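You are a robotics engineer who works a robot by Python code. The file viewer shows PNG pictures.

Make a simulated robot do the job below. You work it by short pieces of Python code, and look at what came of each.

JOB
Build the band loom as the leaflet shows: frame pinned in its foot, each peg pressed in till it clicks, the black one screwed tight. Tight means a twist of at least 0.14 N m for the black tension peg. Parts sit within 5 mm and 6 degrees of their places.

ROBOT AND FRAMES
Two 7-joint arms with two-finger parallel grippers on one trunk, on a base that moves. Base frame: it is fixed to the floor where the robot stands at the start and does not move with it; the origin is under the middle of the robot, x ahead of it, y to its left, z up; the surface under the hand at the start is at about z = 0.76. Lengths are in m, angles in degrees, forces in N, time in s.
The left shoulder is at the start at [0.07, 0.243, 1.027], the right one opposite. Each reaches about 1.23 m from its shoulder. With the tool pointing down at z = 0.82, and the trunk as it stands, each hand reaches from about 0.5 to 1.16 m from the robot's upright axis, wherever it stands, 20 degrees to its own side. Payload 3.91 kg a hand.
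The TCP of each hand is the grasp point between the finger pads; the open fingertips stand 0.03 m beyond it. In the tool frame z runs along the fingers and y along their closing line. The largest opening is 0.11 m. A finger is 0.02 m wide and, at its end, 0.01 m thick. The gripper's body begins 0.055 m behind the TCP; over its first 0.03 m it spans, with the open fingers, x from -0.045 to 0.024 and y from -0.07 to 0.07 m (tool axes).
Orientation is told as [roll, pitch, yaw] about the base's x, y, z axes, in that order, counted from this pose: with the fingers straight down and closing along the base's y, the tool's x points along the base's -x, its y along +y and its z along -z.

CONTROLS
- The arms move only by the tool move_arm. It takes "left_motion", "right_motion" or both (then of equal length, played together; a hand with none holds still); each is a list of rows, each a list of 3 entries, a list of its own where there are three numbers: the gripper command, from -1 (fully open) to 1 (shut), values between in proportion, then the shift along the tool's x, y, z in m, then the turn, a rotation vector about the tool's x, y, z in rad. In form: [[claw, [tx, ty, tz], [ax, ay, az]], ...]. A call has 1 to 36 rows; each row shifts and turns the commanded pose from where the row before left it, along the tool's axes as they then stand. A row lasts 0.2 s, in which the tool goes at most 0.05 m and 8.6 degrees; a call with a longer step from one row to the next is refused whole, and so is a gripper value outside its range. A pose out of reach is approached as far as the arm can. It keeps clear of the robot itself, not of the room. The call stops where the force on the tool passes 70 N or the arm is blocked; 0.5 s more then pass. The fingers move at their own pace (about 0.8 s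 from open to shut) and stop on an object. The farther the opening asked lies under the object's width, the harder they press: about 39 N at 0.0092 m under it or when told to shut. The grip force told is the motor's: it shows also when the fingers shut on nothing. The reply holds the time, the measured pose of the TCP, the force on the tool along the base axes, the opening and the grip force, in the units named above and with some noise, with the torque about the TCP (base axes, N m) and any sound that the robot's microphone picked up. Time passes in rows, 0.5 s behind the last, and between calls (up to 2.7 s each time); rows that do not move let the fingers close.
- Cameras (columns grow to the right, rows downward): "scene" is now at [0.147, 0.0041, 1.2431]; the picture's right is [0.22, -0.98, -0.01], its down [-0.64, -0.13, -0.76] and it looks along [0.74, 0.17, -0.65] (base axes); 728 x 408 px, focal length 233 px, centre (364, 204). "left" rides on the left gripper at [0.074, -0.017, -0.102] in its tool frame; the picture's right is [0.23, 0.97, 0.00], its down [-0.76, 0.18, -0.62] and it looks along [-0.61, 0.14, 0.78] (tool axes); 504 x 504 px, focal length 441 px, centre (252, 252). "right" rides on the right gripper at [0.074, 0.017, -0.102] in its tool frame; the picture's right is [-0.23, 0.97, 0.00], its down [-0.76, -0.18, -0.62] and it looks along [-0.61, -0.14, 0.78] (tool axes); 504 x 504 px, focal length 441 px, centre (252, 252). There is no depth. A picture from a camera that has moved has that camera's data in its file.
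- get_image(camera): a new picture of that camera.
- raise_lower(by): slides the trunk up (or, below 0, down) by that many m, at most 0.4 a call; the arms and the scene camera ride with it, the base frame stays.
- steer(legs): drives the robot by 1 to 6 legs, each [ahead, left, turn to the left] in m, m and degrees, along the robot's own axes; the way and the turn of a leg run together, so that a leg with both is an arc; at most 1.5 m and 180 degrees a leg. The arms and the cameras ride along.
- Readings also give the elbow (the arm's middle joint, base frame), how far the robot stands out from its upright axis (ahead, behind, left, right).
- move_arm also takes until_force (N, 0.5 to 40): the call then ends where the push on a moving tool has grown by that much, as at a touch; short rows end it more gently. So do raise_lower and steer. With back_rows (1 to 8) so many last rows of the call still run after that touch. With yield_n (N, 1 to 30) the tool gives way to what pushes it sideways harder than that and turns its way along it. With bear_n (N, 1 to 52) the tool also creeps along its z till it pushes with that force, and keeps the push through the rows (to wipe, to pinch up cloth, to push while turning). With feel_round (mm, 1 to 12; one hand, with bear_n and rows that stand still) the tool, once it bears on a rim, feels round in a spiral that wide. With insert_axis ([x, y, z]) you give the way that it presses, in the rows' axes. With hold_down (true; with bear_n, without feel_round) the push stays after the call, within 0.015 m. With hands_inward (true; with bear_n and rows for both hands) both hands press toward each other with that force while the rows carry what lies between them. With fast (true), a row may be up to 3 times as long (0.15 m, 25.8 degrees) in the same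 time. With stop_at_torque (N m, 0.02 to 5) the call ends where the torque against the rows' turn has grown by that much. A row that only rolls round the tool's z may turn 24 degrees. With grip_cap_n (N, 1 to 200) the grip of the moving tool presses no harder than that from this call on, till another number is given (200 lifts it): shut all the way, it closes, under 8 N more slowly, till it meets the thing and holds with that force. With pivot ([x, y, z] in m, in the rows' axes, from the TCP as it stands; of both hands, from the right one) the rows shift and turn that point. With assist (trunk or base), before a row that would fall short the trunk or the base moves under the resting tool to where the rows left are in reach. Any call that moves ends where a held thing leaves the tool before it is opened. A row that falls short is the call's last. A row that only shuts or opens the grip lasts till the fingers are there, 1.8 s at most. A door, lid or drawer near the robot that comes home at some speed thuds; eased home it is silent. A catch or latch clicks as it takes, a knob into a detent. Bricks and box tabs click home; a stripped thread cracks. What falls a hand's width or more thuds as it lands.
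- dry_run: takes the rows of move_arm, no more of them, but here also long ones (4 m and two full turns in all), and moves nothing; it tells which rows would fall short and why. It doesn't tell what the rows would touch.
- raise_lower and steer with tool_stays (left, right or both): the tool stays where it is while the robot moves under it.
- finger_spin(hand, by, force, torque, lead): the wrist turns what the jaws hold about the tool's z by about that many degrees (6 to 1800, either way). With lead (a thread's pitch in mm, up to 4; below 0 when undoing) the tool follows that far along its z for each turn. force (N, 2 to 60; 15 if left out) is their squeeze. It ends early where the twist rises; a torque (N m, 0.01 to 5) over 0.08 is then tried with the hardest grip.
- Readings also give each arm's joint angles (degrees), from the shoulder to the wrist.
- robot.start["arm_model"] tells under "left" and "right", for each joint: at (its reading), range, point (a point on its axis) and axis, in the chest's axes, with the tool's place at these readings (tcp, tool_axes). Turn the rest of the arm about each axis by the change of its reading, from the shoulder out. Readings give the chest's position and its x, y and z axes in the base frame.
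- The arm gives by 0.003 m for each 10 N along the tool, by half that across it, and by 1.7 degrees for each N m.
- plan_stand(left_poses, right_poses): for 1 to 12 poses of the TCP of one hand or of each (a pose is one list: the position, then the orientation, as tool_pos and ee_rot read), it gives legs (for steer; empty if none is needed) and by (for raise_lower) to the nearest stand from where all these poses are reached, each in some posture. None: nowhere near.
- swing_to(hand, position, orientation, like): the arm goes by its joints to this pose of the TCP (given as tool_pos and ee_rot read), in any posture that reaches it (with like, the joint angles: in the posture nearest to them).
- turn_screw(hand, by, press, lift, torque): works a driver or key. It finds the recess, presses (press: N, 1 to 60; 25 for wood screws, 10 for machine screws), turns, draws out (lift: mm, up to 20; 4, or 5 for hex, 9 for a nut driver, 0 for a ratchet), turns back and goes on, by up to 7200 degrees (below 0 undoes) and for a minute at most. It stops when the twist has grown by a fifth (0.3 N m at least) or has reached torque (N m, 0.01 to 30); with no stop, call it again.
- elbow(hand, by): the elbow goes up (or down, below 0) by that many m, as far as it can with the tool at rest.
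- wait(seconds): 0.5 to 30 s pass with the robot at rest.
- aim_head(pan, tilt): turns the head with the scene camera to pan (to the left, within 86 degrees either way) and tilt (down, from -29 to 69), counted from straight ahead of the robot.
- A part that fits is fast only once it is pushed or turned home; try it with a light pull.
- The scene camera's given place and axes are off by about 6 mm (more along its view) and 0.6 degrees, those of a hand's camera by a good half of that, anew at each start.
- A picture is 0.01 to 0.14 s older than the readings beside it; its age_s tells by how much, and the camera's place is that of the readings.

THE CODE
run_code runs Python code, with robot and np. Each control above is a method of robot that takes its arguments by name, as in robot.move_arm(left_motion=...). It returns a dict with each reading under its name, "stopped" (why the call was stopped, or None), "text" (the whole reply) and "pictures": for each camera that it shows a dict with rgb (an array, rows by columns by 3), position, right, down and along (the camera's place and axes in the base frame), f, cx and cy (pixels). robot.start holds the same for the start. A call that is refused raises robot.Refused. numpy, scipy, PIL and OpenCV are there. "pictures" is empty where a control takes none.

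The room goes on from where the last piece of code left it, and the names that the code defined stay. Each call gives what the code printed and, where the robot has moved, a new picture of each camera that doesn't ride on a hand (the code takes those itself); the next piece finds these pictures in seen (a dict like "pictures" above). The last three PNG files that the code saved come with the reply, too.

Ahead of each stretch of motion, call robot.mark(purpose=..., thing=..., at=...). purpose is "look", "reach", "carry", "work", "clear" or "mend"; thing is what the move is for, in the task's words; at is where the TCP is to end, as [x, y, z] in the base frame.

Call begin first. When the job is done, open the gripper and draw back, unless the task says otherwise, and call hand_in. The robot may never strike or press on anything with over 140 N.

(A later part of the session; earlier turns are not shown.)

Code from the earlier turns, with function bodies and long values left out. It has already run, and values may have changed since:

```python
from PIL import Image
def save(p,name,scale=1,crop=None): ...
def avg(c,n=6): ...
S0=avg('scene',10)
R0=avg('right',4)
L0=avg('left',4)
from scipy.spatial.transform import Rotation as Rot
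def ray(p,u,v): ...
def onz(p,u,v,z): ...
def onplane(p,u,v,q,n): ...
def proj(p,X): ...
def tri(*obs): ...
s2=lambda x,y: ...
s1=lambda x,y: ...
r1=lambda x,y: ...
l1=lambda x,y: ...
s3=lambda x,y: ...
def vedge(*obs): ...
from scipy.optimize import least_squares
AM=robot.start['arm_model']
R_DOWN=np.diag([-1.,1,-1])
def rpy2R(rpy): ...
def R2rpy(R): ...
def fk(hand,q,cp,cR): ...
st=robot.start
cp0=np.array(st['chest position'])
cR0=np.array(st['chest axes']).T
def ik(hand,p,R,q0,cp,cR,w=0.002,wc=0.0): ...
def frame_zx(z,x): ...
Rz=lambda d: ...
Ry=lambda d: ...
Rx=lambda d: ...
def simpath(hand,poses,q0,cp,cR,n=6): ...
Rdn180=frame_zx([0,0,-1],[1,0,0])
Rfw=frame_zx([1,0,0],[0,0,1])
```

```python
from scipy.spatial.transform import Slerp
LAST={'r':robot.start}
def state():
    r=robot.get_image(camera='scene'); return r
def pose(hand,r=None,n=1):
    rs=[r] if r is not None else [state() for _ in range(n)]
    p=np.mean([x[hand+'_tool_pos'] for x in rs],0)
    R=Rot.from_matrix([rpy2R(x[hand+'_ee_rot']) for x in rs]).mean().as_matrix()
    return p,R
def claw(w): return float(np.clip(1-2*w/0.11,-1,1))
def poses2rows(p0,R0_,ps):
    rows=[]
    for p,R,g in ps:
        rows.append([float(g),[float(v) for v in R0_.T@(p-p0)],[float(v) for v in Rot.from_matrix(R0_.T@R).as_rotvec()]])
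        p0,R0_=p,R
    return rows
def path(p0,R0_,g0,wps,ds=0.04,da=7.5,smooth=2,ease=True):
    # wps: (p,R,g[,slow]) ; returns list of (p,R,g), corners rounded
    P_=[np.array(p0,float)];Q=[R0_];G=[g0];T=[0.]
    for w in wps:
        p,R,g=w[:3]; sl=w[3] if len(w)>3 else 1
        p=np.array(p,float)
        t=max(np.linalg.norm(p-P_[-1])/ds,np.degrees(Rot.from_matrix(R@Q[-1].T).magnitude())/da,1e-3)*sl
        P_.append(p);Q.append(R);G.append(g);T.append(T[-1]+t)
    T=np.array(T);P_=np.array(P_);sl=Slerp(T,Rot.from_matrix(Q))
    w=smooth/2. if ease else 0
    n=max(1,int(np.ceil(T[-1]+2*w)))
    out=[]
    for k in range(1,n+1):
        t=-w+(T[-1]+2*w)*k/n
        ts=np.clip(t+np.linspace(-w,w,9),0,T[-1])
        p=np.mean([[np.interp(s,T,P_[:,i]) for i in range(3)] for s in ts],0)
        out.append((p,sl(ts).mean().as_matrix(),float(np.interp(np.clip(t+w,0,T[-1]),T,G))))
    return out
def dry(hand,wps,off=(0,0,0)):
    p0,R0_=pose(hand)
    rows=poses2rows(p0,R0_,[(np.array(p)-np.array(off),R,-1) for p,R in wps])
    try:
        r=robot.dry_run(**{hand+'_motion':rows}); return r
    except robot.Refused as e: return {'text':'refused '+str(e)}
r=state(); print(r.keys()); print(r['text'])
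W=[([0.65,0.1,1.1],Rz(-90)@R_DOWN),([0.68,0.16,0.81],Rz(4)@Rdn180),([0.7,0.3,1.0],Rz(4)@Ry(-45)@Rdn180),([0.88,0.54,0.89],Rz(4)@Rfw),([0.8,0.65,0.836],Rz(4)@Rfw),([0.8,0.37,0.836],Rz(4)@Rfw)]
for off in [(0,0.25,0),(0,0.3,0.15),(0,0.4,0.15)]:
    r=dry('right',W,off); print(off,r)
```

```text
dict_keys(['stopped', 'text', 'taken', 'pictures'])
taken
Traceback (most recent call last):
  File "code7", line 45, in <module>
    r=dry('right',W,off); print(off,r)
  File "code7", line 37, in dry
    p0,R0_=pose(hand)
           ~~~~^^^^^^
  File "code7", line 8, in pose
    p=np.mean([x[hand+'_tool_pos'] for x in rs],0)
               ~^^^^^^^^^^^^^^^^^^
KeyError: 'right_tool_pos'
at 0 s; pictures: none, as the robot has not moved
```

```python
def state(): return LAST['r']
for off in [(0,0.25,0),(0,0.3,0.15),(0,0.4,0.15)]:
    r=dry('right',W,off); print(off,r)
for i in range(3):
    p=robot.get_image(camera='right')['pictures']['right']; print(p['position'],p['along'],p['right'])
# family of postures
def family(hand,p,R,cp):
    rng=np.random.default_rng(0); rg=np.array(AM[hand]['range']); out=[]
    for i in range(60):
        q,e,a=ik(hand,np.array(p),R,rng.uniform(rg[:,0],rg[:,1]),cp,cR0,w=0.0002)
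        if e<5e-4 and a<.2: out.append((fk(hand,q,cp,cR0)[2][3],q))
    out.sort(key=lambda x:x[0][2])
    return out
for cpo in [(0,0.25,0.0),(0,0.35,0.15)]:
    print(cpo)
    for e,q in family('right',[0.8,0.37,0.836],Rz(4)@Rfw,cp0+cpo):
        print(e.round(2),q.round(0))
```

```text
(0, 0.25, 0) {'stopped': None, 'text': 'every row is in reach', 'every row is in reach': '', 'pictures': {}}
(0, 0.3, 0.15) {'stopped': None, 'text': "right hand would fall short: row 5, 6 (row 5: the arm would meet the robot's body; short by 0.006 m and 0.0 degrees; another posture of the arm reaches the last pose; with assist the robot looks for a place from which the rows are in reach)", 'right hand would fall short': "row 5, 6 (row 5: the arm would meet the robot's body; short by 0.006 m and 0.0 degrees; another posture of the arm reaches the last pose; with assist the robot looks for a place from which the rows are in reach)", 'pictures': {}}
(0, 0.4, 0.15) {'stopped': None, 'text': 'right hand would fall short: row 4, 6 (row 4: joint 3, 5 at its end (1 is at the shoulder); short by 0.034 m and 5.0 degrees; another posture of the arm reaches the last pose; with assist the robot looks for a place from which the rows are in reach)', 'right hand would fall short': 'row 4, 6 (row 4: joint 3, 5 at its end (1 is at the shoulder); short by 0.034 m and 5.0 degrees; another posture of the arm reaches the last pose; with assist the robot looks for a place from which the rows are in reach)', 'pictures': {}}
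[ 0.5517 -0.127   1.215 ] [ 0.6069 -0.1419 -0.782 ] [0.2289 0.9735 0.0011]
[ 0.5517 -0.127   1.215 ] [ 0.6069 -0.1419 -0.782 ] [0.2289 0.9735 0.0011]
[ 0.5517 -0.127   1.215 ] [ 0.6069 -0.1419 -0.782 ] [0.2289 0.9735 0.0011]
(0, 0.25, 0.0)
[0.27 0.15 0.54] [ 18. -13. -30. 108. 140.  47.  28.]
[0.29 0.11 0.54] [ 21.  -8. -34. 108. 140.  51.  34.]
[0.25 0.17 0.54] [ 17. -15. -28. 108. 140.  45.  25.]
[0.29 0.1  0.54] [ 21.  -8. -34. 108. 140.  51.  34.]
[0.24 0.2  0.55] [  15.  -19.  -26.  108.  -40.  -43. -159.]
[0.22 0.21 0.55] [  14.  -21.  -24.  108.  -39.  -41. -162.]
[0.21 0.23 0.56] [ 13. -23. -23. 108. 142.  40.  15.]
[0.21 0.23 0.56] [ 13. -23. -23. 108. 142.  40.  15.]
[0.35 0.02 0.56] [  29.    1.  -43.  108.  -39.  -59. -134.]
[0.36 0.01 0.57] [  30.    2.  -44.  108.  -39.  -60. -132.]
[ 0.48 -0.1   0.69] [ 49.  15. -66. 108. 149.  75.  69.]
[ 0.5  -0.12  0.73] [ 54.  17. -72. 108. 152.  78.  75.]
[ 0.51 -0.12  0.74] [ 56.  18. -74. 108. 153.  78.  76.]
[ 0.54 -0.14  0.8 ] [ 64.  20. -83. 108. 157.  82.  84.]
[ 0.54 -0.14  0.81] [ 65.  20. -84. 108. -23. -82. -95.]
[ 0.55 -0.14  0.81] [ 65.  20. -84. 108. 158.  83.  86.]
[ 0.56 -0.14  0.85] [ 70.  20. -90. 108. 160.  84.  90.]
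[ 0.57 -0.14  0.88] [ 74.  20. -94. 108. 162.  86.  94.]
[ 0.57 -0.14  0.88] [ 74.  20. -94. 108. -17. -86. -86.]
[ 0.6  -0.05  1.13] [ 103.    9. -126.  108.    3.  -90.  -54.]
[0.56 0.07 1.25] [ 117.   -5. -143.  108. -164.   86.  147.]
[0.56 0.07 1.25] [ 117.   -5. -143.  108. -164.   86.  147.]
[0.56 0.07 1.25] [ 117.   -5. -143.  108. -164.   86.  147.]
(0, 0.35, 0.15)
[0.17 0.2  0.65] [  7.  -8. -21. 106. 142.  30.  30.]
[0.21 0.11 0.65] [  12.    1.  -29.  106.  -43.  -37. -135.]
[0.21 0.11 0.65] [ 12.   2. -30. 106. 136.  38.  45.]
[0.23 0.08 0.66] [ 14.   5. -33. 106. 136.  40.  50.]
[0.15 0.27 0.67] [   5.  -17.  -14.  106.  -29.  -24. -169.]
[0.14 0.28 0.67] [   4.  -18.  -13.  106.  -27.  -24. -172.]
[0.14 0.29 0.67] [  4. -18. -13. 106. 154.  24.   7.]
[0.26 0.03 0.68] [  18.   10.  -39.  106.  -45.  -46. -123.]
[0.27 0.02 0.68] [  19.   12.  -41.  106.  -45.  -47. -121.]
[0.27 0.02 0.68] [  19.   12.  -41.  106.  -45.  -47. -120.]
[0.13 0.32 0.68] [  3. -23.  -9. 106. 161.  22.  -5.]
[ 0.31 -0.02  0.71] [  24.   17.  -48.  106.  -44.  -52. -114.]
[ 0.31 -0.03  0.71] [ 25.  17. -49. 106. 136.  53.  67.]
[ 0.36 -0.07  0.76] [  33.   23.  -59.  106.  -42.  -59. -104.]
[ 0.38 -0.08  0.77] [  35.   24.  -63.  106.  -42.  -62. -102.]
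[ 0.44 -0.11  0.85] [ 47.  28. -77. 106. 142.  69.  89.]
[ 0.45 -0.12  0.87] [ 50.  28. -81. 106. 143.  71.  91.]
[ 0.47 -0.12  0.88] [ 53.  29. -84. 106. 145.  73.  93.]
[ 0.47 -0.12  0.89] [ 55.  29. -86. 106. -35. -74. -85.]
[ 0.48 -0.12  0.9 ] [ 56.  29. -87. 106. 146.  74.  95.]
[ 0.5  -0.12  0.93] [ 60.  29. -93. 106. 148.  76.  99.]
[ 0.51 -0.12  0.95] [ 63.  29. -97. 106. 149.  78. 102.]
[ 0.52 -0.12  0.98] [  67.   28. -101.  106.  151.   80.  105.]
[ 0.53 -0.11  0.98] [  68.   28. -102.  106.  -29.  -80.  -75.]
at 0 s; pictures: scene
```

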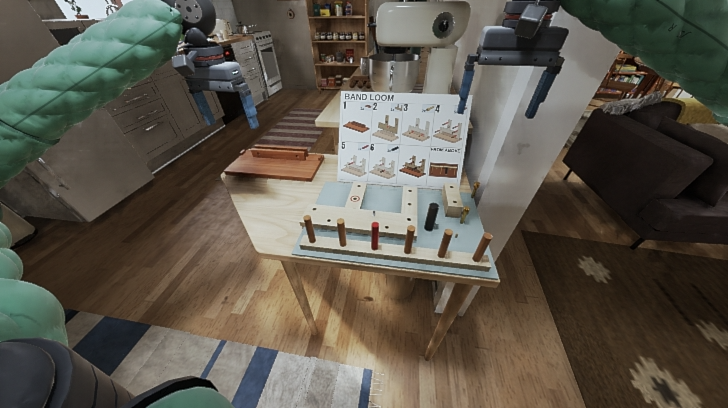

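```python
Rp=lambda a:Rz(4)@Ry(-a)@Rdn180   # a=0 down, 90 level, camera on top/far side
seq=[('frame',[0.68,0.16,0.81],Rp(0)),('up',[0.7,0.3,1.0],Rp(45)),('slot',[0.88,0.54,0.89],Rp(90)),
('pin2',[0.77,-0.205,0.83],Rz(-20)@Ry(-35)@R_DOWN),('mid',[0.65,0.15,1.0],Rz(90)@R_DOWN),('pinL',[0.84,0.6,0.81],Rp(55)),
('peg0',[0.5,0.22,0.87],Rp(0)),('lowL',[0.8,0.66,0.836],Rp(90)),('peg5',[0.52,-0.18,0.87],Rp(0)),('lowR0',[0.74,0.37,0.836],Rp(90)),('top',[0.74,0.54,0.97],Rp(90))]
for bx,by,hd,dz in [(-0.05,0.25,12,0.15),(-0.03,0.22,15,0.2),(-0.05,0.3,8,0.15),(0,0.1,25,0.15)]:
    print('---',bx,by,hd,dz)
    cp=np.array([bx,by,dz])+Rz(hd)@cp0; cR=Rz(hd)@cR0
    q,_,_=ik('right',np.array([0.66,0.1,1.05]),Rp(0),[90,40,-100,110,90,-90,-100],cp,cR,wc=0.01)
    print(q.round(0))
    simpath('right',seq,q,cp,cR)
    simpath('left',[('hold',[0.9,0.54,0.96],Rz(4)@R_DOWN),('hold2',[0.91,0.375,0.96],Rz(4)@R_DOWN)],st['left_joint angles'],cp,cR)
print(onplane(*s1(525,45),[0.90,0,0],[1,0,0]),onplane(*s1(1047,62),[0.90,0,0],[1,0,0]))
print(onplane(*s1(525,45),[0.87,0,0],[1,0,0]),onplane(*s1(1047,62),[0.87,0,0],[1,0,0]))
```

```text
--- -0.05 0.25 12 0.15
[  99.   61.  -93.  118.   96.  -92. -114.]
frame      [  82.   52. -100.  111.   79.  -77. -111.] err (0, 0) elbow [ 0.5  -0.29  1.12]
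up         [ 92.  42. -97. 123.  43. -85. -86.] err (0, 0) elbow [ 0.56 -0.21  1.19]
slot       [  78.   12. -105.   80.  -12.  -80.  -71.] err (0, 0) elbow [0.6  0.06 1.06]
pin2       [ 111.   77. -136.  110. -134.   55.  -96.] err (np.float64(0.0359), np.float64(30.1)) elbow [ 0.32 -0.45  1.2 ]
mid        [ 132.   42. -142.  126.  -90.   57. -172.] err (np.float64(0.0225), np.float64(17.8)) elbow [ 0.46 -0.24  1.44]
pinL       [ 105.   -6. -147.   84. -164.   44. -172.] err (np.float64(0.0246), np.float64(26.8)) elbow [0.57 0.21 1.28]
peg0       [ 126.    9. -147.  144. -140.   49. -172.] err (np.float64(0.1013), np.float64(39.2)) elbow [0.53 0.06 1.47]
lowL       [ 100.  -15. -147.   80. -164.   78. -172.] err (np.float64(0.0775), np.float64(34.6)) elbow [0.54 0.29 1.24]
peg5       [ 103.   50. -147.  144. -138.  103. -172.] err (np.float64(0.1889), np.float64(88.2)) elbow [ 0.51 -0.29  1.23]
lowR0      [ 103.    2. -147.  107. -158.  103. -172.] err (np.float64(0.1548), np.float64(74.0)) elbow [0.59 0.14 1.27]
top        [ 121.  -14. -147.  105. -146.   87. -172.] err (np.float64(0.0355), np.float64(35.1)) elbow [0.49 0.27 1.41]
hold       [ 86.  20. -84.  61.  84. -92.  34.] err (0, 0) elbow [0.45 0.75 1.14]
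hold2      [ 88.   8. -89.  57.  88. -89.  41.] err (0, 0) elbow [0.49 0.65 1.16]
--- -0.03 0.22 15 0.2
[  96.   63.  -95.  122.   92.  -89. -109.]
frame      [  78.   53. -101.  112.   75.  -74. -106.] err (0, 0) elbow [ 0.54 -0.3   1.15]
up         [ 87.  42. -98. 124.  38. -88. -82.] err (0, 0) elbow [ 0.6 -0.2  1.2]
slot       [  75.   11. -106.   78.  -14.  -82.  -69.] err (0, 0) elbow [0.62 0.07 1.08]
pin2       [ 104.   80. -134.  113. -141.   55.  -89.] err (np.float64(0.0351), np.float64(28.3)) elbow [ 0.36 -0.47  1.23]
mid        [ 131.   40. -147.  127.  -91.   52. -172.] err (np.float64(0.0157), np.float64(12.5)) elbow [ 0.52 -0.23  1.49]
pinL       [ 100.   -5. -147.   82. -164.   47. -172.] err (np.float64(0.0229), np.float64(24.8)) elbow [0.6  0.21 1.29]
peg0       [ 119.   10. -147.  144. -141.   54. -172.] err (np.float64(0.0903), np.float64(36.2)) elbow [0.59 0.06 1.46]
lowL       [  95.  -14. -147.   77. -164.   80. -172.] err (np.float64(0.0676), np.float64(32.8)) elbow [0.56 0.29 1.24]
peg5       [  95.   50. -147.  144. -141.  104. -172.] err (np.float64(0.1761), np.float64(82.5)) elbow [ 0.56 -0.29  1.23]
lowR0      [  97.    2. -147.  105. -157.  107. -172.] err (np.float64(0.1438), np.float64(68.9)) elbow [0.62 0.14 1.27]
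top        [ 115.  -14. -147.  103. -145.   92. -172.] err (np.float64(0.0347), np.float64(35.5)) elbow [0.53 0.27 1.42]
hold       [ 82.  19. -85.  62.  82. -89.  32.] err (0, 0) elbow [0.44 0.74 1.16]
hold2      [ 84.   7. -89.  59.  85. -88.  41.] err (0, 0) elbow [0.49 0.64 1.17]
--- -0.05 0.3 8 0.15
[  98.   60.  -93.  117.   96.  -92. -119.]
frame      [  82.   52. -100.  110.   80.  -77. -116.] err (0, 0) elbow [ 0.47 -0.28  1.12]
up         [ 91.  43. -96. 123.  42. -83. -90.] err (0, 0) elbow [ 0.52 -0.21  1.18]
slot       [  77.   12. -103.   82.  -15.  -78.  -72.] err (0, 0) elbow [0.58 0.06 1.05]
pin2       [ 110.   74. -136.  106. -131.   50.  -99.] err (np.float64(0.0314), np.float64(27.8)) elbow [ 0.3  -0.41  1.21]
mid        [ 135.   38. -147.  126.  -93.   52. -172.] err (np.float64(0.026), np.float64(20.6)) elbow [ 0.43 -0.2   1.47]
pinL       [ 106.   -7. -147.   86. -164.   44. -172.] err (np.float64(0.0245), np.float64(19.9)) elbow [0.56 0.23 1.29]
peg0       [ 125.    8. -147.  144. -140.   51. -172.] err (np.float64(0.1117), np.float64(42.4)) elbow [0.51 0.07 1.46]
lowL       [ 101.  -16. -147.   83. -164.   78. -172.] err (np.float64(0.0864), np.float64(36.4)) elbow [0.54 0.31 1.25]
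peg5       [ 104.   52. -147.  144. -142.  102. -172.] err (np.float64(0.2011), np.float64(92.8)) elbow [ 0.46 -0.29  1.23]
lowR0      [ 103.    3. -147.  108. -161.  102. -172.] err (np.float64(0.1645), np.float64(78.7)) elbow [0.58 0.14 1.27]
top        [ 122.  -15. -147.  107. -148.   86. -172.] err (np.float64(0.0363), np.float64(33.4)) elbow [0.48 0.29 1.42]
hold       [ 85.  23. -84.  66.  84. -92.  39.] err (0, 0) elbow [0.47 0.79 1.14]
hold2      [ 88.  10. -89.  59.  88. -89.  46.] err (0, 0) elbow [0.51 0.68 1.16]
--- 0 0.1 25 0.15
[ 99.  63. -93. 127.  97. -92. -95.]
frame      [  82.   54. -101.  118.   77.  -77.  -93.] err (0, 0) elbow [ 0.65 -0.32  1.12]
up         [  96.   39. -102.  124.   46.  -94.  -72.] err (0, 0) elbow [ 0.7  -0.19  1.22]
slot       [  84.   11. -114.   77.   -1.  -89.  -65.] err (0, 0) elbow [0.68 0.07 1.1 ]
pin2       [ -44.  147.  -24.  126.   -3.  -33. -172.] err (np.float64(0.0525), np.float64(33.0)) elbow [ 0.6  -0.23  1.48]
mid        [ -66.  126.   63.  127.  -85.   77. -172.] err (np.float64(0.0167), np.float64(17.3)) elbow [ 0.63 -0.33  1.3 ]
pinL       [ -66.  147.   42.  109. -164.   26. -172.] err (np.float64(0.2582), np.float64(65.8)) elbow [ 0.68 -0.15  1.34]
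peg0       [ -53.  147.   22.  142. -164.   19. -172.] err (np.float64(0.1951), np.float64(61.1)) elbow [ 0.64 -0.18  1.42]
lowL       [ -66.  147.   47.  114. -164.   41. -172.] err (np.float64(0.3068), np.float64(81.5)) elbow [ 0.68 -0.15  1.34]
peg5       [ -37.  147.  -24.  144. -164.   14. -172.] err (np.float64(0.1944), np.float64(68.7)) elbow [ 0.56 -0.24  1.51]
lowR0      [ -66.  147.   36.  125. -164.   72. -172.] err (np.float64(0.1384), np.float64(61.8)) elbow [ 0.68 -0.15  1.34]
top        [ -66.  147.   51.  121. -164.   61. -172.] err (np.float64(0.1725), np.float64(75.6)) elbow [ 0.68 -0.15  1.35]
hold       [ 86.  13. -85.  55.  84. -91.  21.] err (0, 0) elbow [0.41 0.65 1.14]
hold2      [ 88.   4. -89.  57.  88. -89.  32.] err (0, 0) elbow [0.45 0.58 1.16]
[0.9    0.2472 1.0349] [ 0.9    -0.1402  1.0407]
[0.87   0.2375 1.0432] [ 0.87   -0.1344  1.0487]
at 0 s; pictures: none, as the robot has not moved
```

```python
PICS={}
def rec(r,show=True):
    LAST['r']=r
    if show: print(r['text'])
    return r
def snap(name,c,n=3):
    p=avg(c,n); p['cam']=c; PICS[name]=p
    if c!='scene':
        p['tcp'],p['R']=pose(c)
    return p
for nm,p,c in [('S0',S0,'scene'),('R0',R0,'right'),('L0',L0,'left')]:
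    p['cam']=c; PICS[nm]=p
    if c!='scene': p['tcp'],p['R']=pose(c)
robot.mark(purpose='reach',thing='frame',at=[0.68,0.16,0.81])
r=rec(robot.raise_lower(by=0.2))
snap('R1','right');snap('L1','left');snap('S1','scene')
r=rec(robot.steer(legs=[[-0.02,0.255,12]]))
snap('R2','right');snap('L2','left');snap('S2','scene')
save(PICS['R1'],'a.png',2);save(PICS['R2'],'b.png',2);save(PICS['L2'],'c.png',2)
```

```text
time: 2.9
left_tool_pos: [0.6133, 0.4362, 1.2531]
left_ee_rot: [0.2, 0.2, 0.0]
left_force: [-0.1, 0.2, 0.7]
left_wrist_torque: [0.01, 0.02, -0.01]
left_gripper_width: 0.1099
left_finger_force: 0.1
left_joint angles: [82.8, 72.6, -56.1, 116.6, 100.8, -114.3, 45.8]
left_elbow: [0.2625, 0.7517, 1.2248]
right_tool_pos: [0.6258, -0.1439, 1.3128]
right_ee_rot: [0.1, 0.1, 0.0]
right_force: [-0.3, -0.3, -0.6]
right_wrist_torque: [-0.03, 0.01, 0.02]
right_gripper_width: 0.1102
right_finger_force: 0.2
right_joint angles: [95.8, 39.6, -63.7, 115.0, -72.5, 115.3, -99.7]
right_elbow: [0.5026, -0.5637, 1.2883]
trunk travel left (down, up): [-0.672, 0.268]
robot x, y, heading: [-0.002, -0.0007, 0.1]
stands out: [0.68, 0.27, 0.826, 0.67]
chest position: [0.0097, -0.0151, 1.2282]
chest axes: [[1.0, 0.0001, -0.0083], [0.0, 0.9999, 0.0123], [0.0083, -0.0123, 0.9999]]
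head pan, tilt: [12.5, 40.4]
time: 5.5
left_tool_pos: [0.4618, 0.8129, 1.252]
left_ee_rot: [-0.1, 0.0, 12.0]
left_force: [-0.2, -0.3, 0.1]
left_wrist_torque: [0.0, -0.01, 0.02]
left_gripper_width: 0.1099
left_finger_force: 0.0
left_joint angles: [83.4, 71.3, -56.3, 117.2, 100.9, -115.1, 47.7]
left_elbow: [0.0648, 1.0407, 1.2248]
right_tool_pos: [0.5933, 0.2493, 1.3148]
right_ee_rot: [-0.1, 0.0, 12.1]
right_force: [-0.1, 0.4, -0.4]
right_wrist_torque: [0.0, -0.01, 0.02]
right_gripper_width: 0.1102
right_finger_force: 0.1
right_joint angles: [95.2, 41.3, -63.2, 115.6, -72.5, 115.0, -101.0]
right_elbow: [0.557, -0.2051, 1.2837]
trunk travel left (down, up): [-0.673, 0.267]
robot x, y, heading: [-0.0469, 0.2539, 11.8]
stands out: [0.679, 0.27, 0.84, 0.665]
chest position: [-0.0379, 0.2595, 1.231]
chest axes: [[0.978, 0.2083, -0.0076], [-0.2083, 0.9781, -0.0021], [0.007, 0.0036, 1.0]]
head pan, tilt: [12.5, 40.4]
at 6 s; pictures: scene, a.png, b.png, c.png
```

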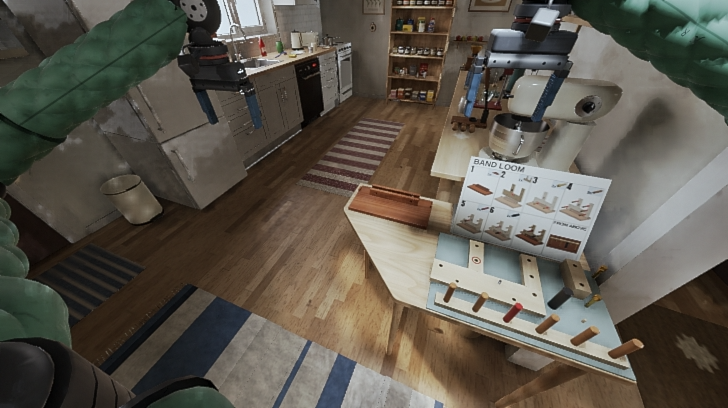

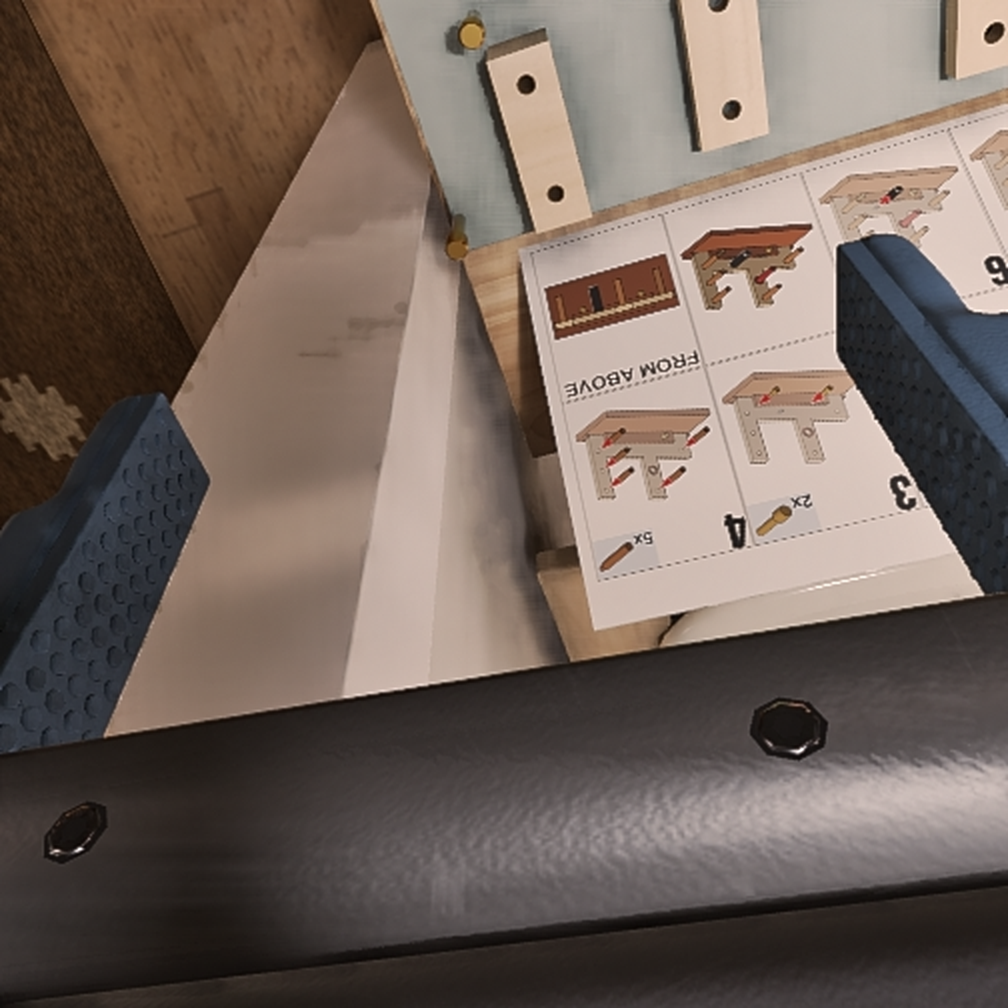

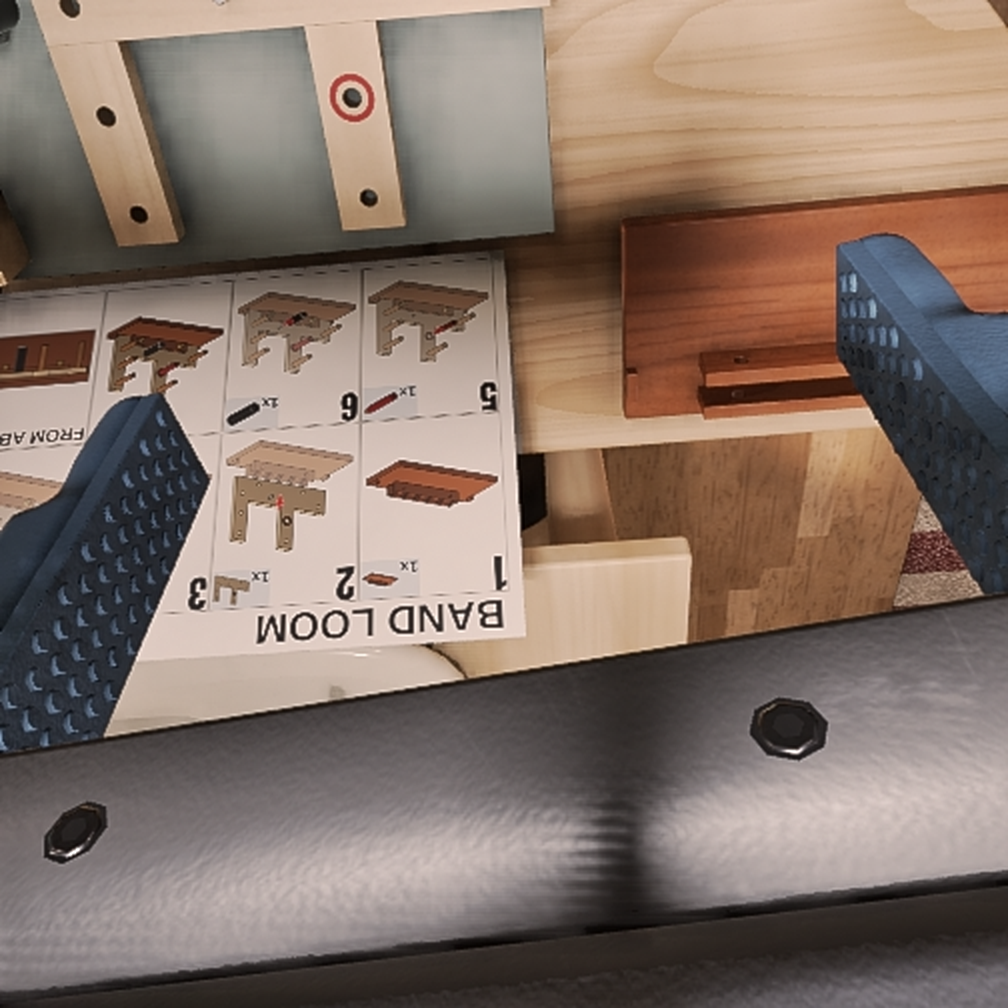

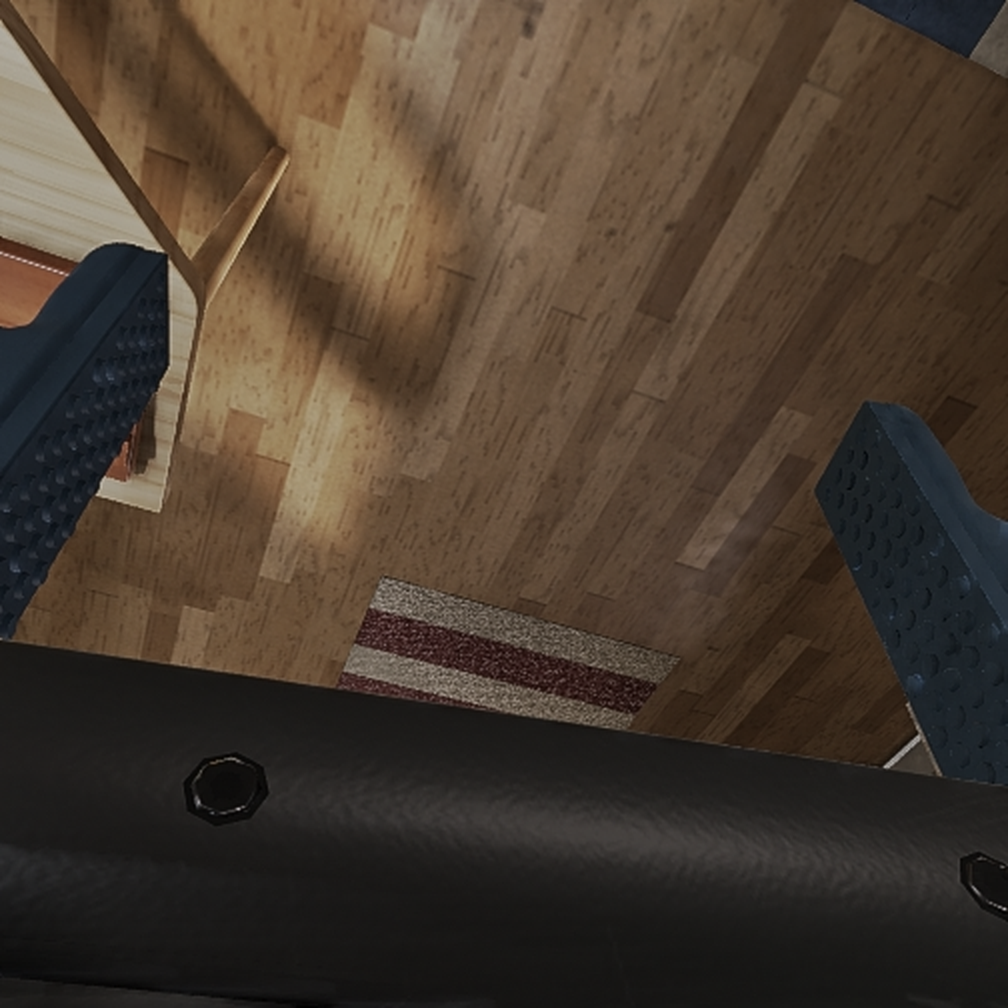

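```python
Image.fromarray(PICS['R1']['rgb']).crop((255,60,504,320)).rotate(180).resize((249*5,260*5),Image.LANCZOS).save('a.png')
Image.fromarray(PICS['R2']['rgb']).crop((40,120,270,330)).rotate(180).resize((230*5,210*5),Image.LANCZOS).save('b.png')
save(PICS['S2'],'c.png',3.5,(330,80,728,408))
```

```text
at 6 s; pictures: a.png, b.png, c.png
```

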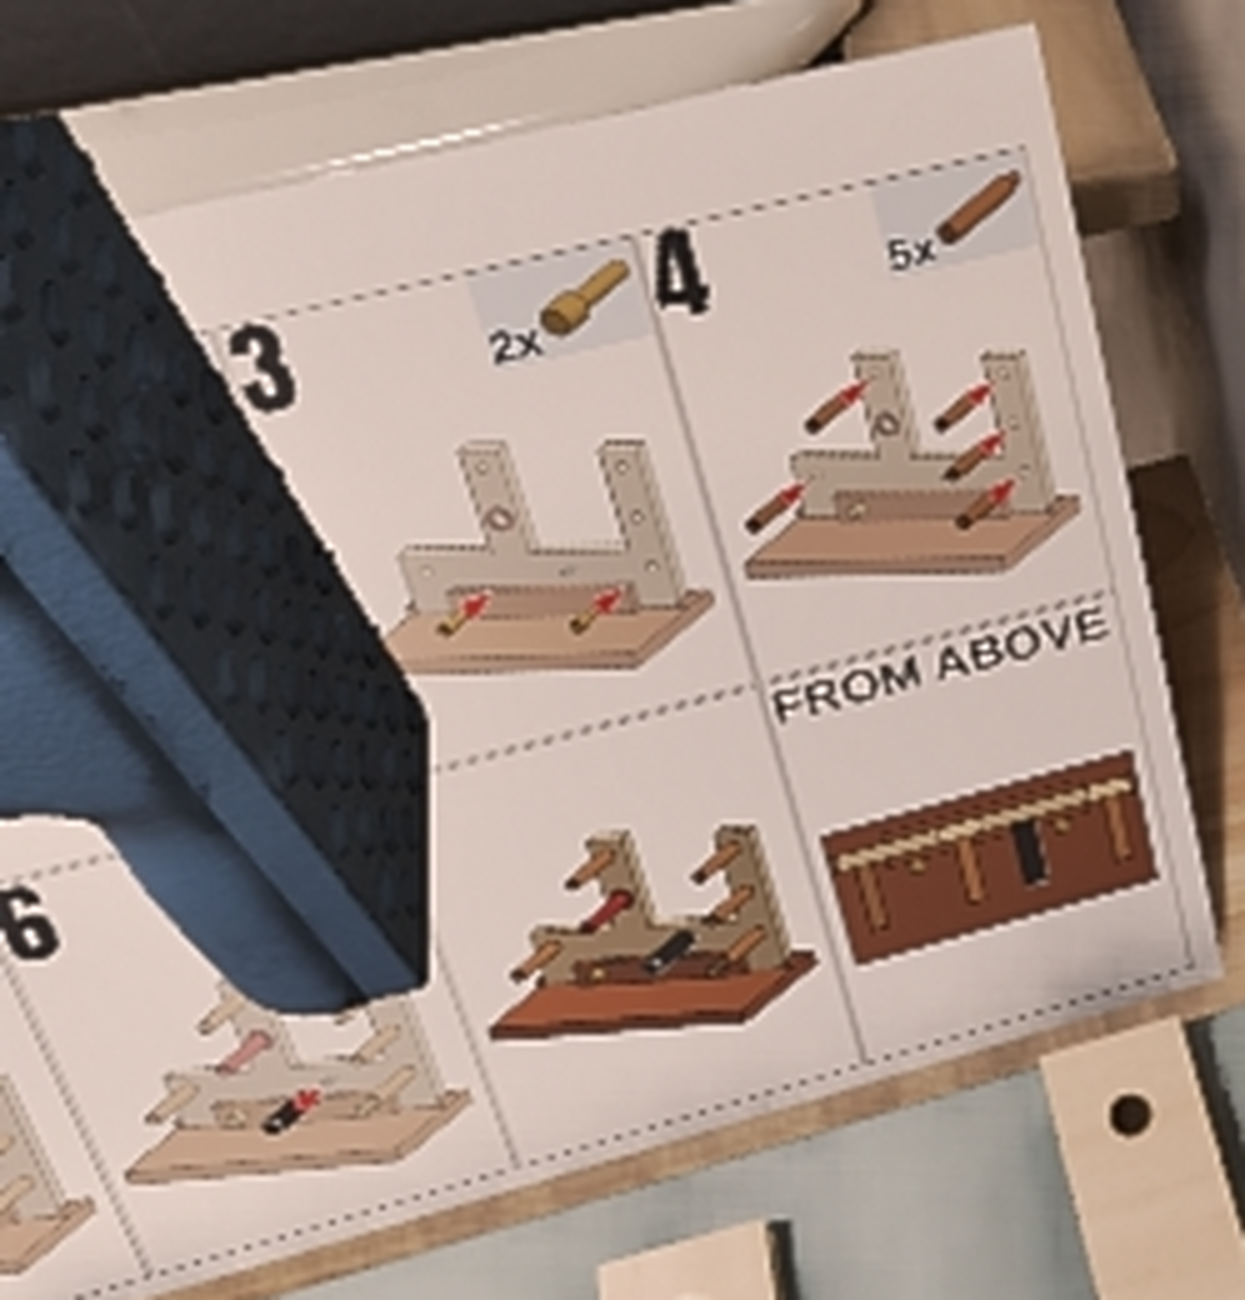

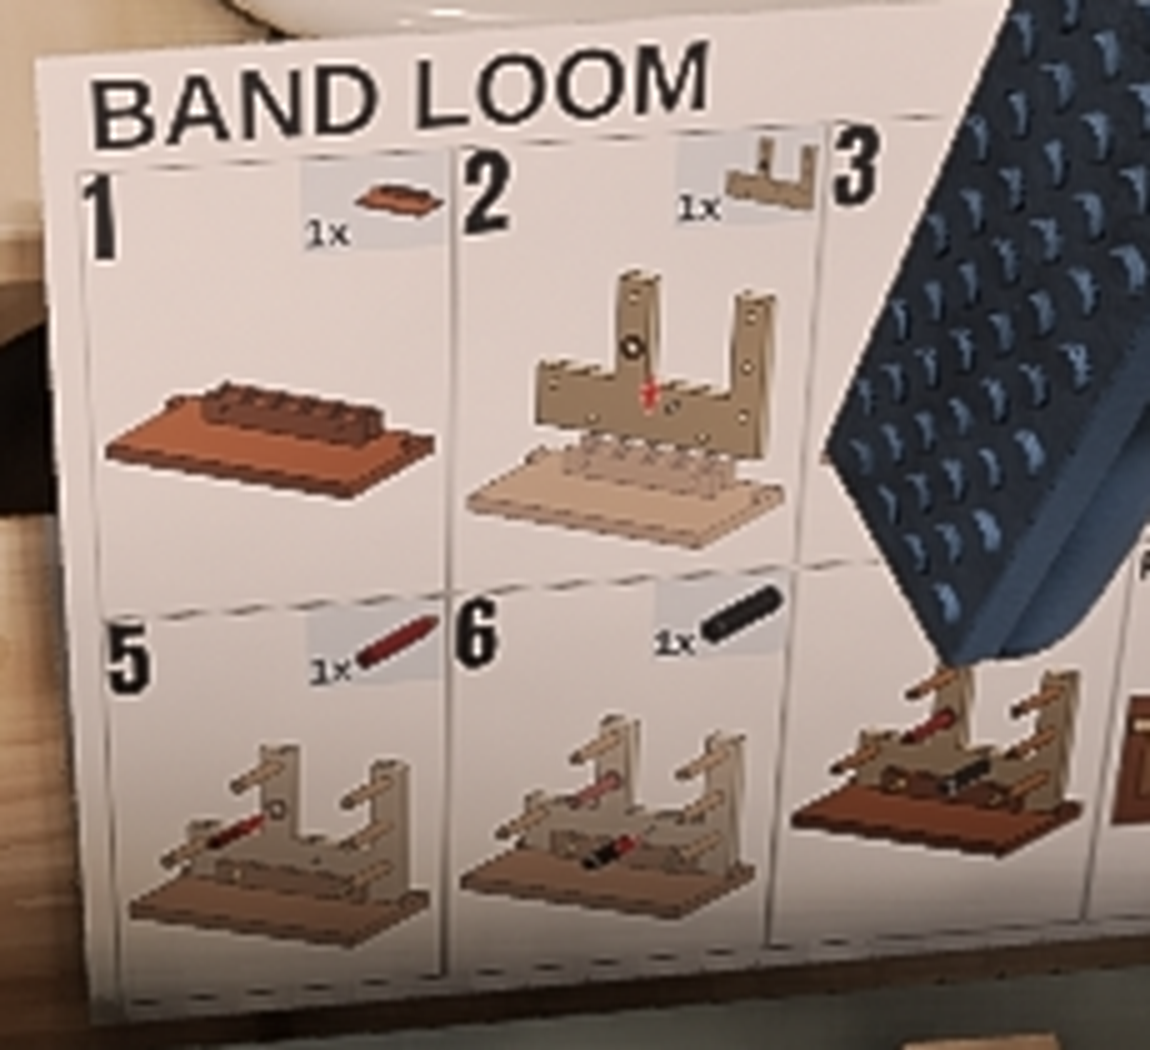

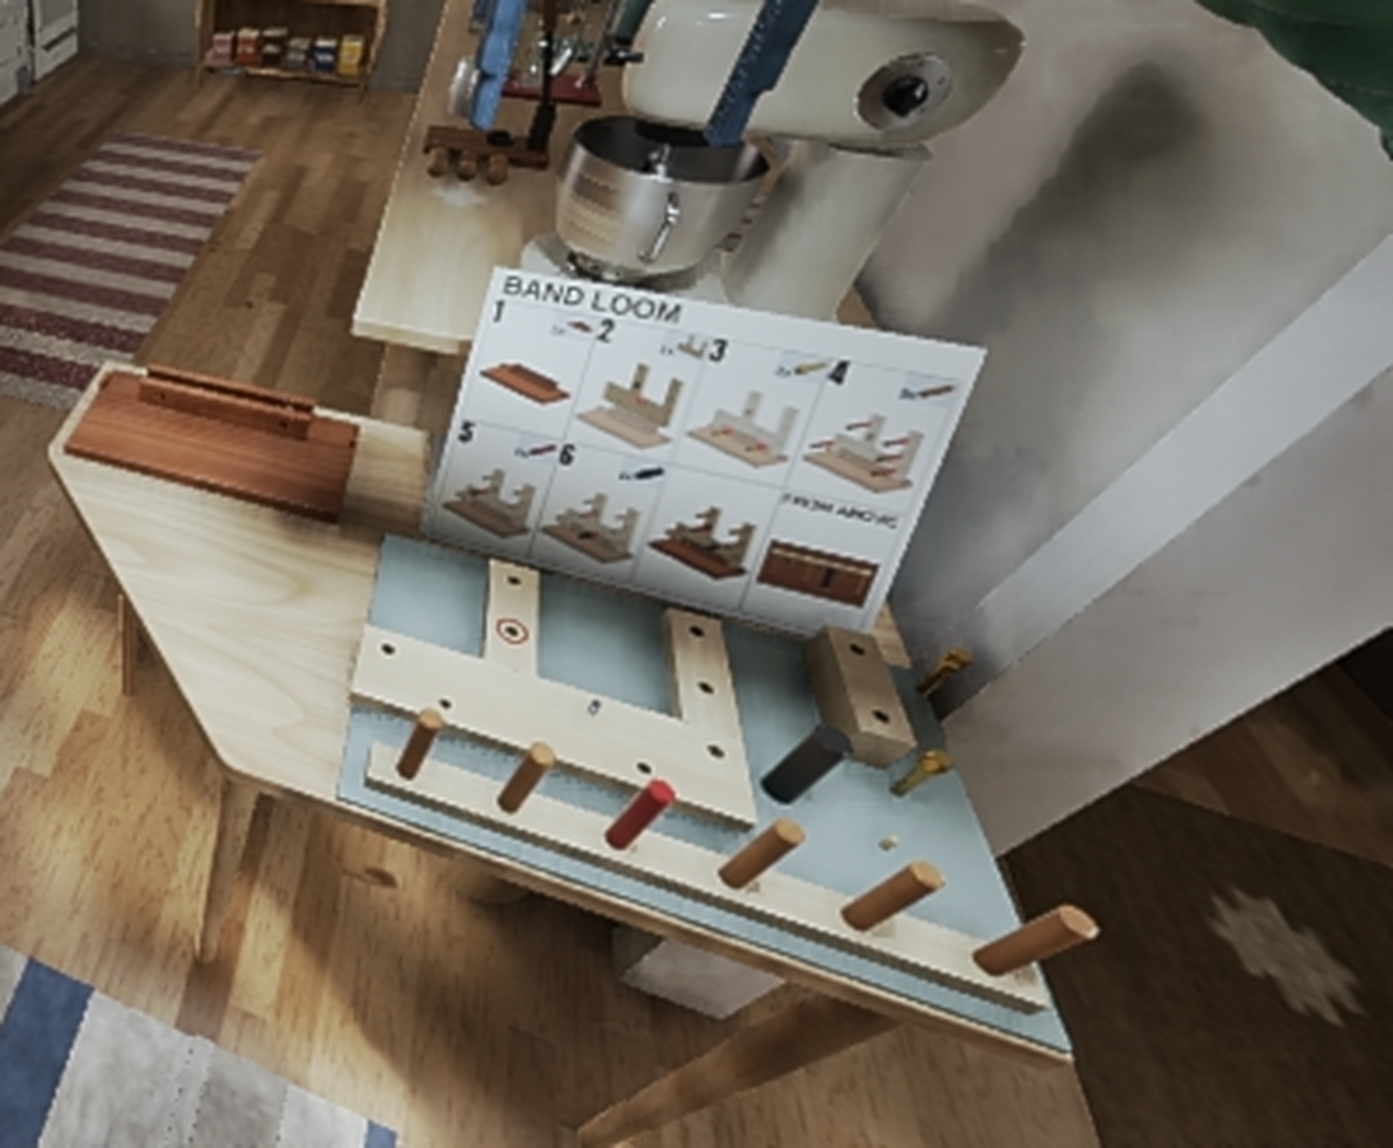

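```python
s4=lambda x,y:(PICS['S2'],330+x/3.5,80+y/3.5)
h2=lambda n,x,y:(PICS[n],x/2,y/2)
print('casing near edge',vedge(s4(1200,520),h2('R1',343,695)), vedge(s4(1200,520),s3(573,268)))
print('casing far edge',vedge(s4(1200,405),h2('R1',428,680)), vedge(s4(1200,405),s3(515,268)))
print('right edge',vedge(s4(1200,740),h2('R1',170,400)))
print('leaflet TR',tri(s4(985,348),h2('R1',595,630)),'TL',tri(s4(495,267),h2('R2',525,637)),'BL',tri(s4(421,535),h2('R2',503,251)))
print('top right hole',tri(h2('R0',817,219),h2('R1',731,109),h2('R2',139,214)))
print('mid right hole',tri(h2('R0',807,78),h2('R2',106,116)))
print('top mid hole',tri(h2('R1',994,32),h2('R2',369,198)))
print('red',onz(*h2('R2',352,97),0.79))
print('pin2 head',tri(s4(958,658),h2('R0',442,400),h2('R1',457,250)))
print('pin1 head',tri(s4(936,760),h2('R0',461,131),h2('R1',471,35)))
```

```text
casing near edge [ 0.8086 -0.2526] [ 0.767  -0.2199]
casing far edge [ 0.8766 -0.2412] [ 0.84   -0.2155]
right edge [ 0.638  -0.2255]
leaflet TR (array([ 0.983 , -0.162 ,  1.0137]), [0.0044, 0.0044]) TL (array([0.9432, 0.2597, 1.0214]), [0.0051, 0.0051]) BL (array([0.7838, 0.2499, 0.7735]), [0.0064, 0.0064])
top right hole (array([ 0.7402, -0.0153,  0.7955]), [0.0002, 0.0011, 0.0009])
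mid right hole (array([ 0.6748, -0.0188,  0.7956]), [0.0, 0.0])
top mid hole (array([0.7321, 0.1499, 0.7947]), [0.0012, 0.0012])
red [0.6678 0.1457 0.79  ]
pin2 head (array([ 0.7913, -0.2133,  0.8082]), [0.0083, 0.0039, 0.005])
pin1 head (array([ 0.6591, -0.1669,  0.8134]), [0.0104, 0.0043, 0.0063])
at 6 s; pictures: none, as the robot has not moved
```

```python
def chest():
    r=state(); return np.array(r['chest position']),np.array(r['chest axes']).T
cp,cR=chest()
tgt=np.array([0.71,0.15,1.08])
q,e,a=ik('right',tgt,Rp(0),[92,50,-90,112,95,-92,-110],cp,cR,wc=0.01); print(q,e,a)
q0=np.array(state()['right_joint angles'])
for s in np.linspace(0,1,9):
    p,R,pts=fk('right',q0+(q-q0)*s,cp,cR); print(p.round(2),pts[3].round(2))
robot.mark(purpose='reach',thing='frame',at=[0.67,0.148,0.81])
try:
    r=rec(robot.swing_to(hand='right',position=tgt.tolist(),orientation=R2rpy(Rp(0)).tolist(),like=q.tolist()))
    save(snap('R3','right'),'a.png',2)
except robot.Refused as e: print(e)
```

```text
[  93.3555   55.5913  -90.1921  111.3285   93.1839  -91.0465 -116.1933] 1.5859910682402896e-06 0.0008700319451878148
[0.58 0.26 1.32] [ 0.55 -0.19  1.29]
[0.53 0.33 1.32] [ 0.55 -0.2   1.29]
[0.51 0.38 1.37] [ 0.54 -0.22  1.28]
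[0.56 0.41 1.43] [ 0.53 -0.23  1.28]
[0.65 0.41 1.44] [ 0.53 -0.24  1.28]
[0.76 0.38 1.38] [ 0.52 -0.26  1.27]
[0.81 0.32 1.27] [ 0.51 -0.27  1.27]
[0.79 0.23 1.15] [ 0.5  -0.29  1.26]
[0.71 0.15 1.08] [ 0.49 -0.3   1.26]
time: 12.5
left_tool_pos: [0.4621, 0.8108, 1.2521]
left_ee_rot: [0.0, 0.1, 11.9]
left_force: [-0.2, 0.8, 0.7]
left_wrist_torque: [-0.01, 0.04, 0.05]
left_gripper_width: 0.1099
left_finger_force: 0.1
left_joint angles: [84.2, 71.2, -56.8, 117.0, 101.2, -115.3, 47.6]
left_elbow: [0.0678, 1.0385, 1.2226]
right_tool_pos: [0.7099, 0.1514, 1.0814]
right_ee_rot: [0.1, -0.1, -175.8]
right_force: [0.1, -0.6, 0.7]
right_wrist_torque: [0.0, 0.01, -0.02]
right_gripper_width: 0.1102
right_finger_force: 0.1
right_joint angles: [92.6, 54.7, -87.7, 112.5, 92.7, -93.2, -114.3]
right_elbow: [0.4957, -0.3079, 1.2384]
trunk travel left (down, up): [-0.673, 0.267]
robot x, y, heading: [-0.0469, 0.2536, 11.8]
stands out: [0.816, 0.27, 0.838, 0.744]
chest position: [-0.0368, 0.2568, 1.2266]
chest axes: [[0.9782, 0.2077, -0.008], [-0.2077, 0.9782, -0.0007], [0.0077, 0.0023, 1.0]]
head pan, tilt: [12.5, 40.4]
at 13 s; pictures: scene, a.png
```

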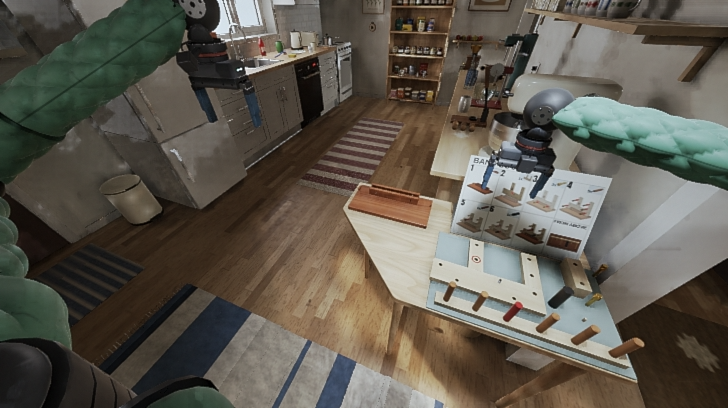

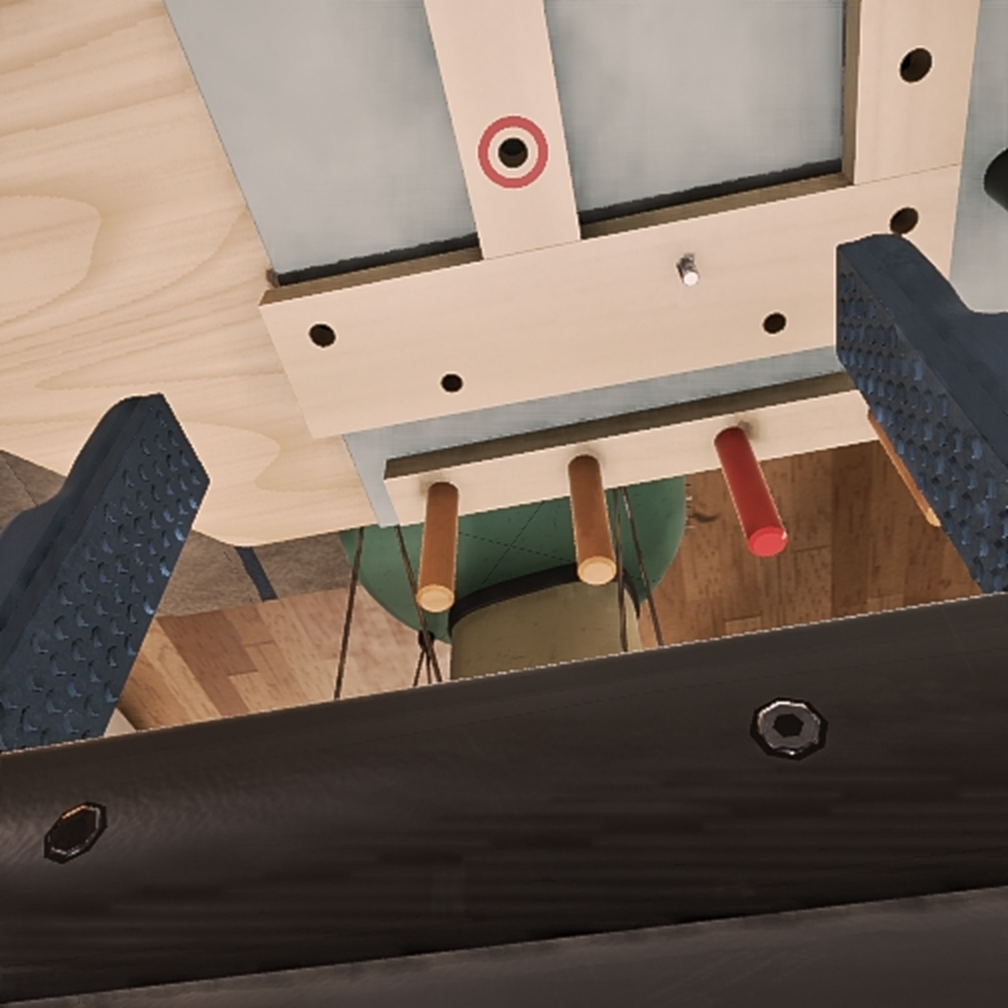

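```python
import cv2
GRIP={'left':-1.,'right':-1.}
def brief(r,hands=('right',)):
    s=f"t={r['time']} stopped={r['stopped']}"
    for h in hands:
        s+=f"\n {h}: pos {r[h+'_tool_pos']} rot {r[h+'_ee_rot']} F {r[h+'_force']} T {r[h+'_wrist_torque']} w {r[h+'_gripper_width']} gf {r[h+'_finger_force']} q {r[h+'_joint angles']} elbow {r[h+'_elbow']}"
    std=set(robot.start.keys())
    for k in r:
        if k not in std: s+=f"\n {k}: {r[k]}"
    print(s)
def play(plans,**kw):
    n=max(len(v) for v in plans.values()); rows={}
    for h,ps in plans.items():
        ps=ps+[ps[-1]]*(n-len(ps)); p0,R0_=pose(h); rows[h]=poses2rows(p0,R0_,ps); 
    for i in range(0,n,36):
        r=robot.move_arm(**{h+'_motion':v[i:i+36] for h,v in rows.items()},**kw); rec(r,False)
        for h,v in rows.items(): GRIP[h]=v[i:i+36][-1][0]
        if r['stopped']: break
    brief(r,list(plans)); return r
def mk(hand,wps,**kw):
    p0,R0_=pose(hand); return path(p0,R0_,GRIP[hand],wps,**kw)
def go(hand,wps,ds=0.04,da=7.5,smooth=2,**kw):
    return play({hand:mk(hand,wps,ds=ds,da=da,smooth=smooth)},**kw)
def drygo(hand,wps,**kw):
    p0,R0_=pose(hand); rows=poses2rows(p0,R0_,mk(hand,wps,**kw))
    r=robot.dry_run(**{hand+'_motion':rows[:36]}); print(len(rows),r['text']); return 'every row' in r['text']
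print('red',tri(h2('R2',352,97),h2('R3',513,152)),'midR',tri(h2('R0',807,78),h2('R2',106,116),h2('R3',916,65)))
r=go('right',[([0.675,0.15,0.93],Rp(0),claw(0.08))])
print(r['pictures'].keys())
save(snap('R4','right'),'a.png',2)
```

```text
red (array([0.6682, 0.1503, 0.794 ]), [0.0041, 0.0041]) midR (array([ 0.6763, -0.0171,  0.7897]), [0.0003, 0.0039, 0.0041])
t=14.2 stopped=None
 right: pos [0.6744, 0.1498, 0.9297] rot [0.2, -0.1, -176.1] F [-0.2, 0.0, -0.3] T [0.01, -0.04, -0.04] w 0.0795 gf 0.1 q [82.9, 55.8, -93.1, 116.2, 82.1, -83.7, -110.9] elbow [0.4862, -0.3158, 1.1792]
 right joints allow a turn about the tool's z of: [280.0, -60.0]
dict_keys([])
at 14 s; pictures: scene, a.png
```

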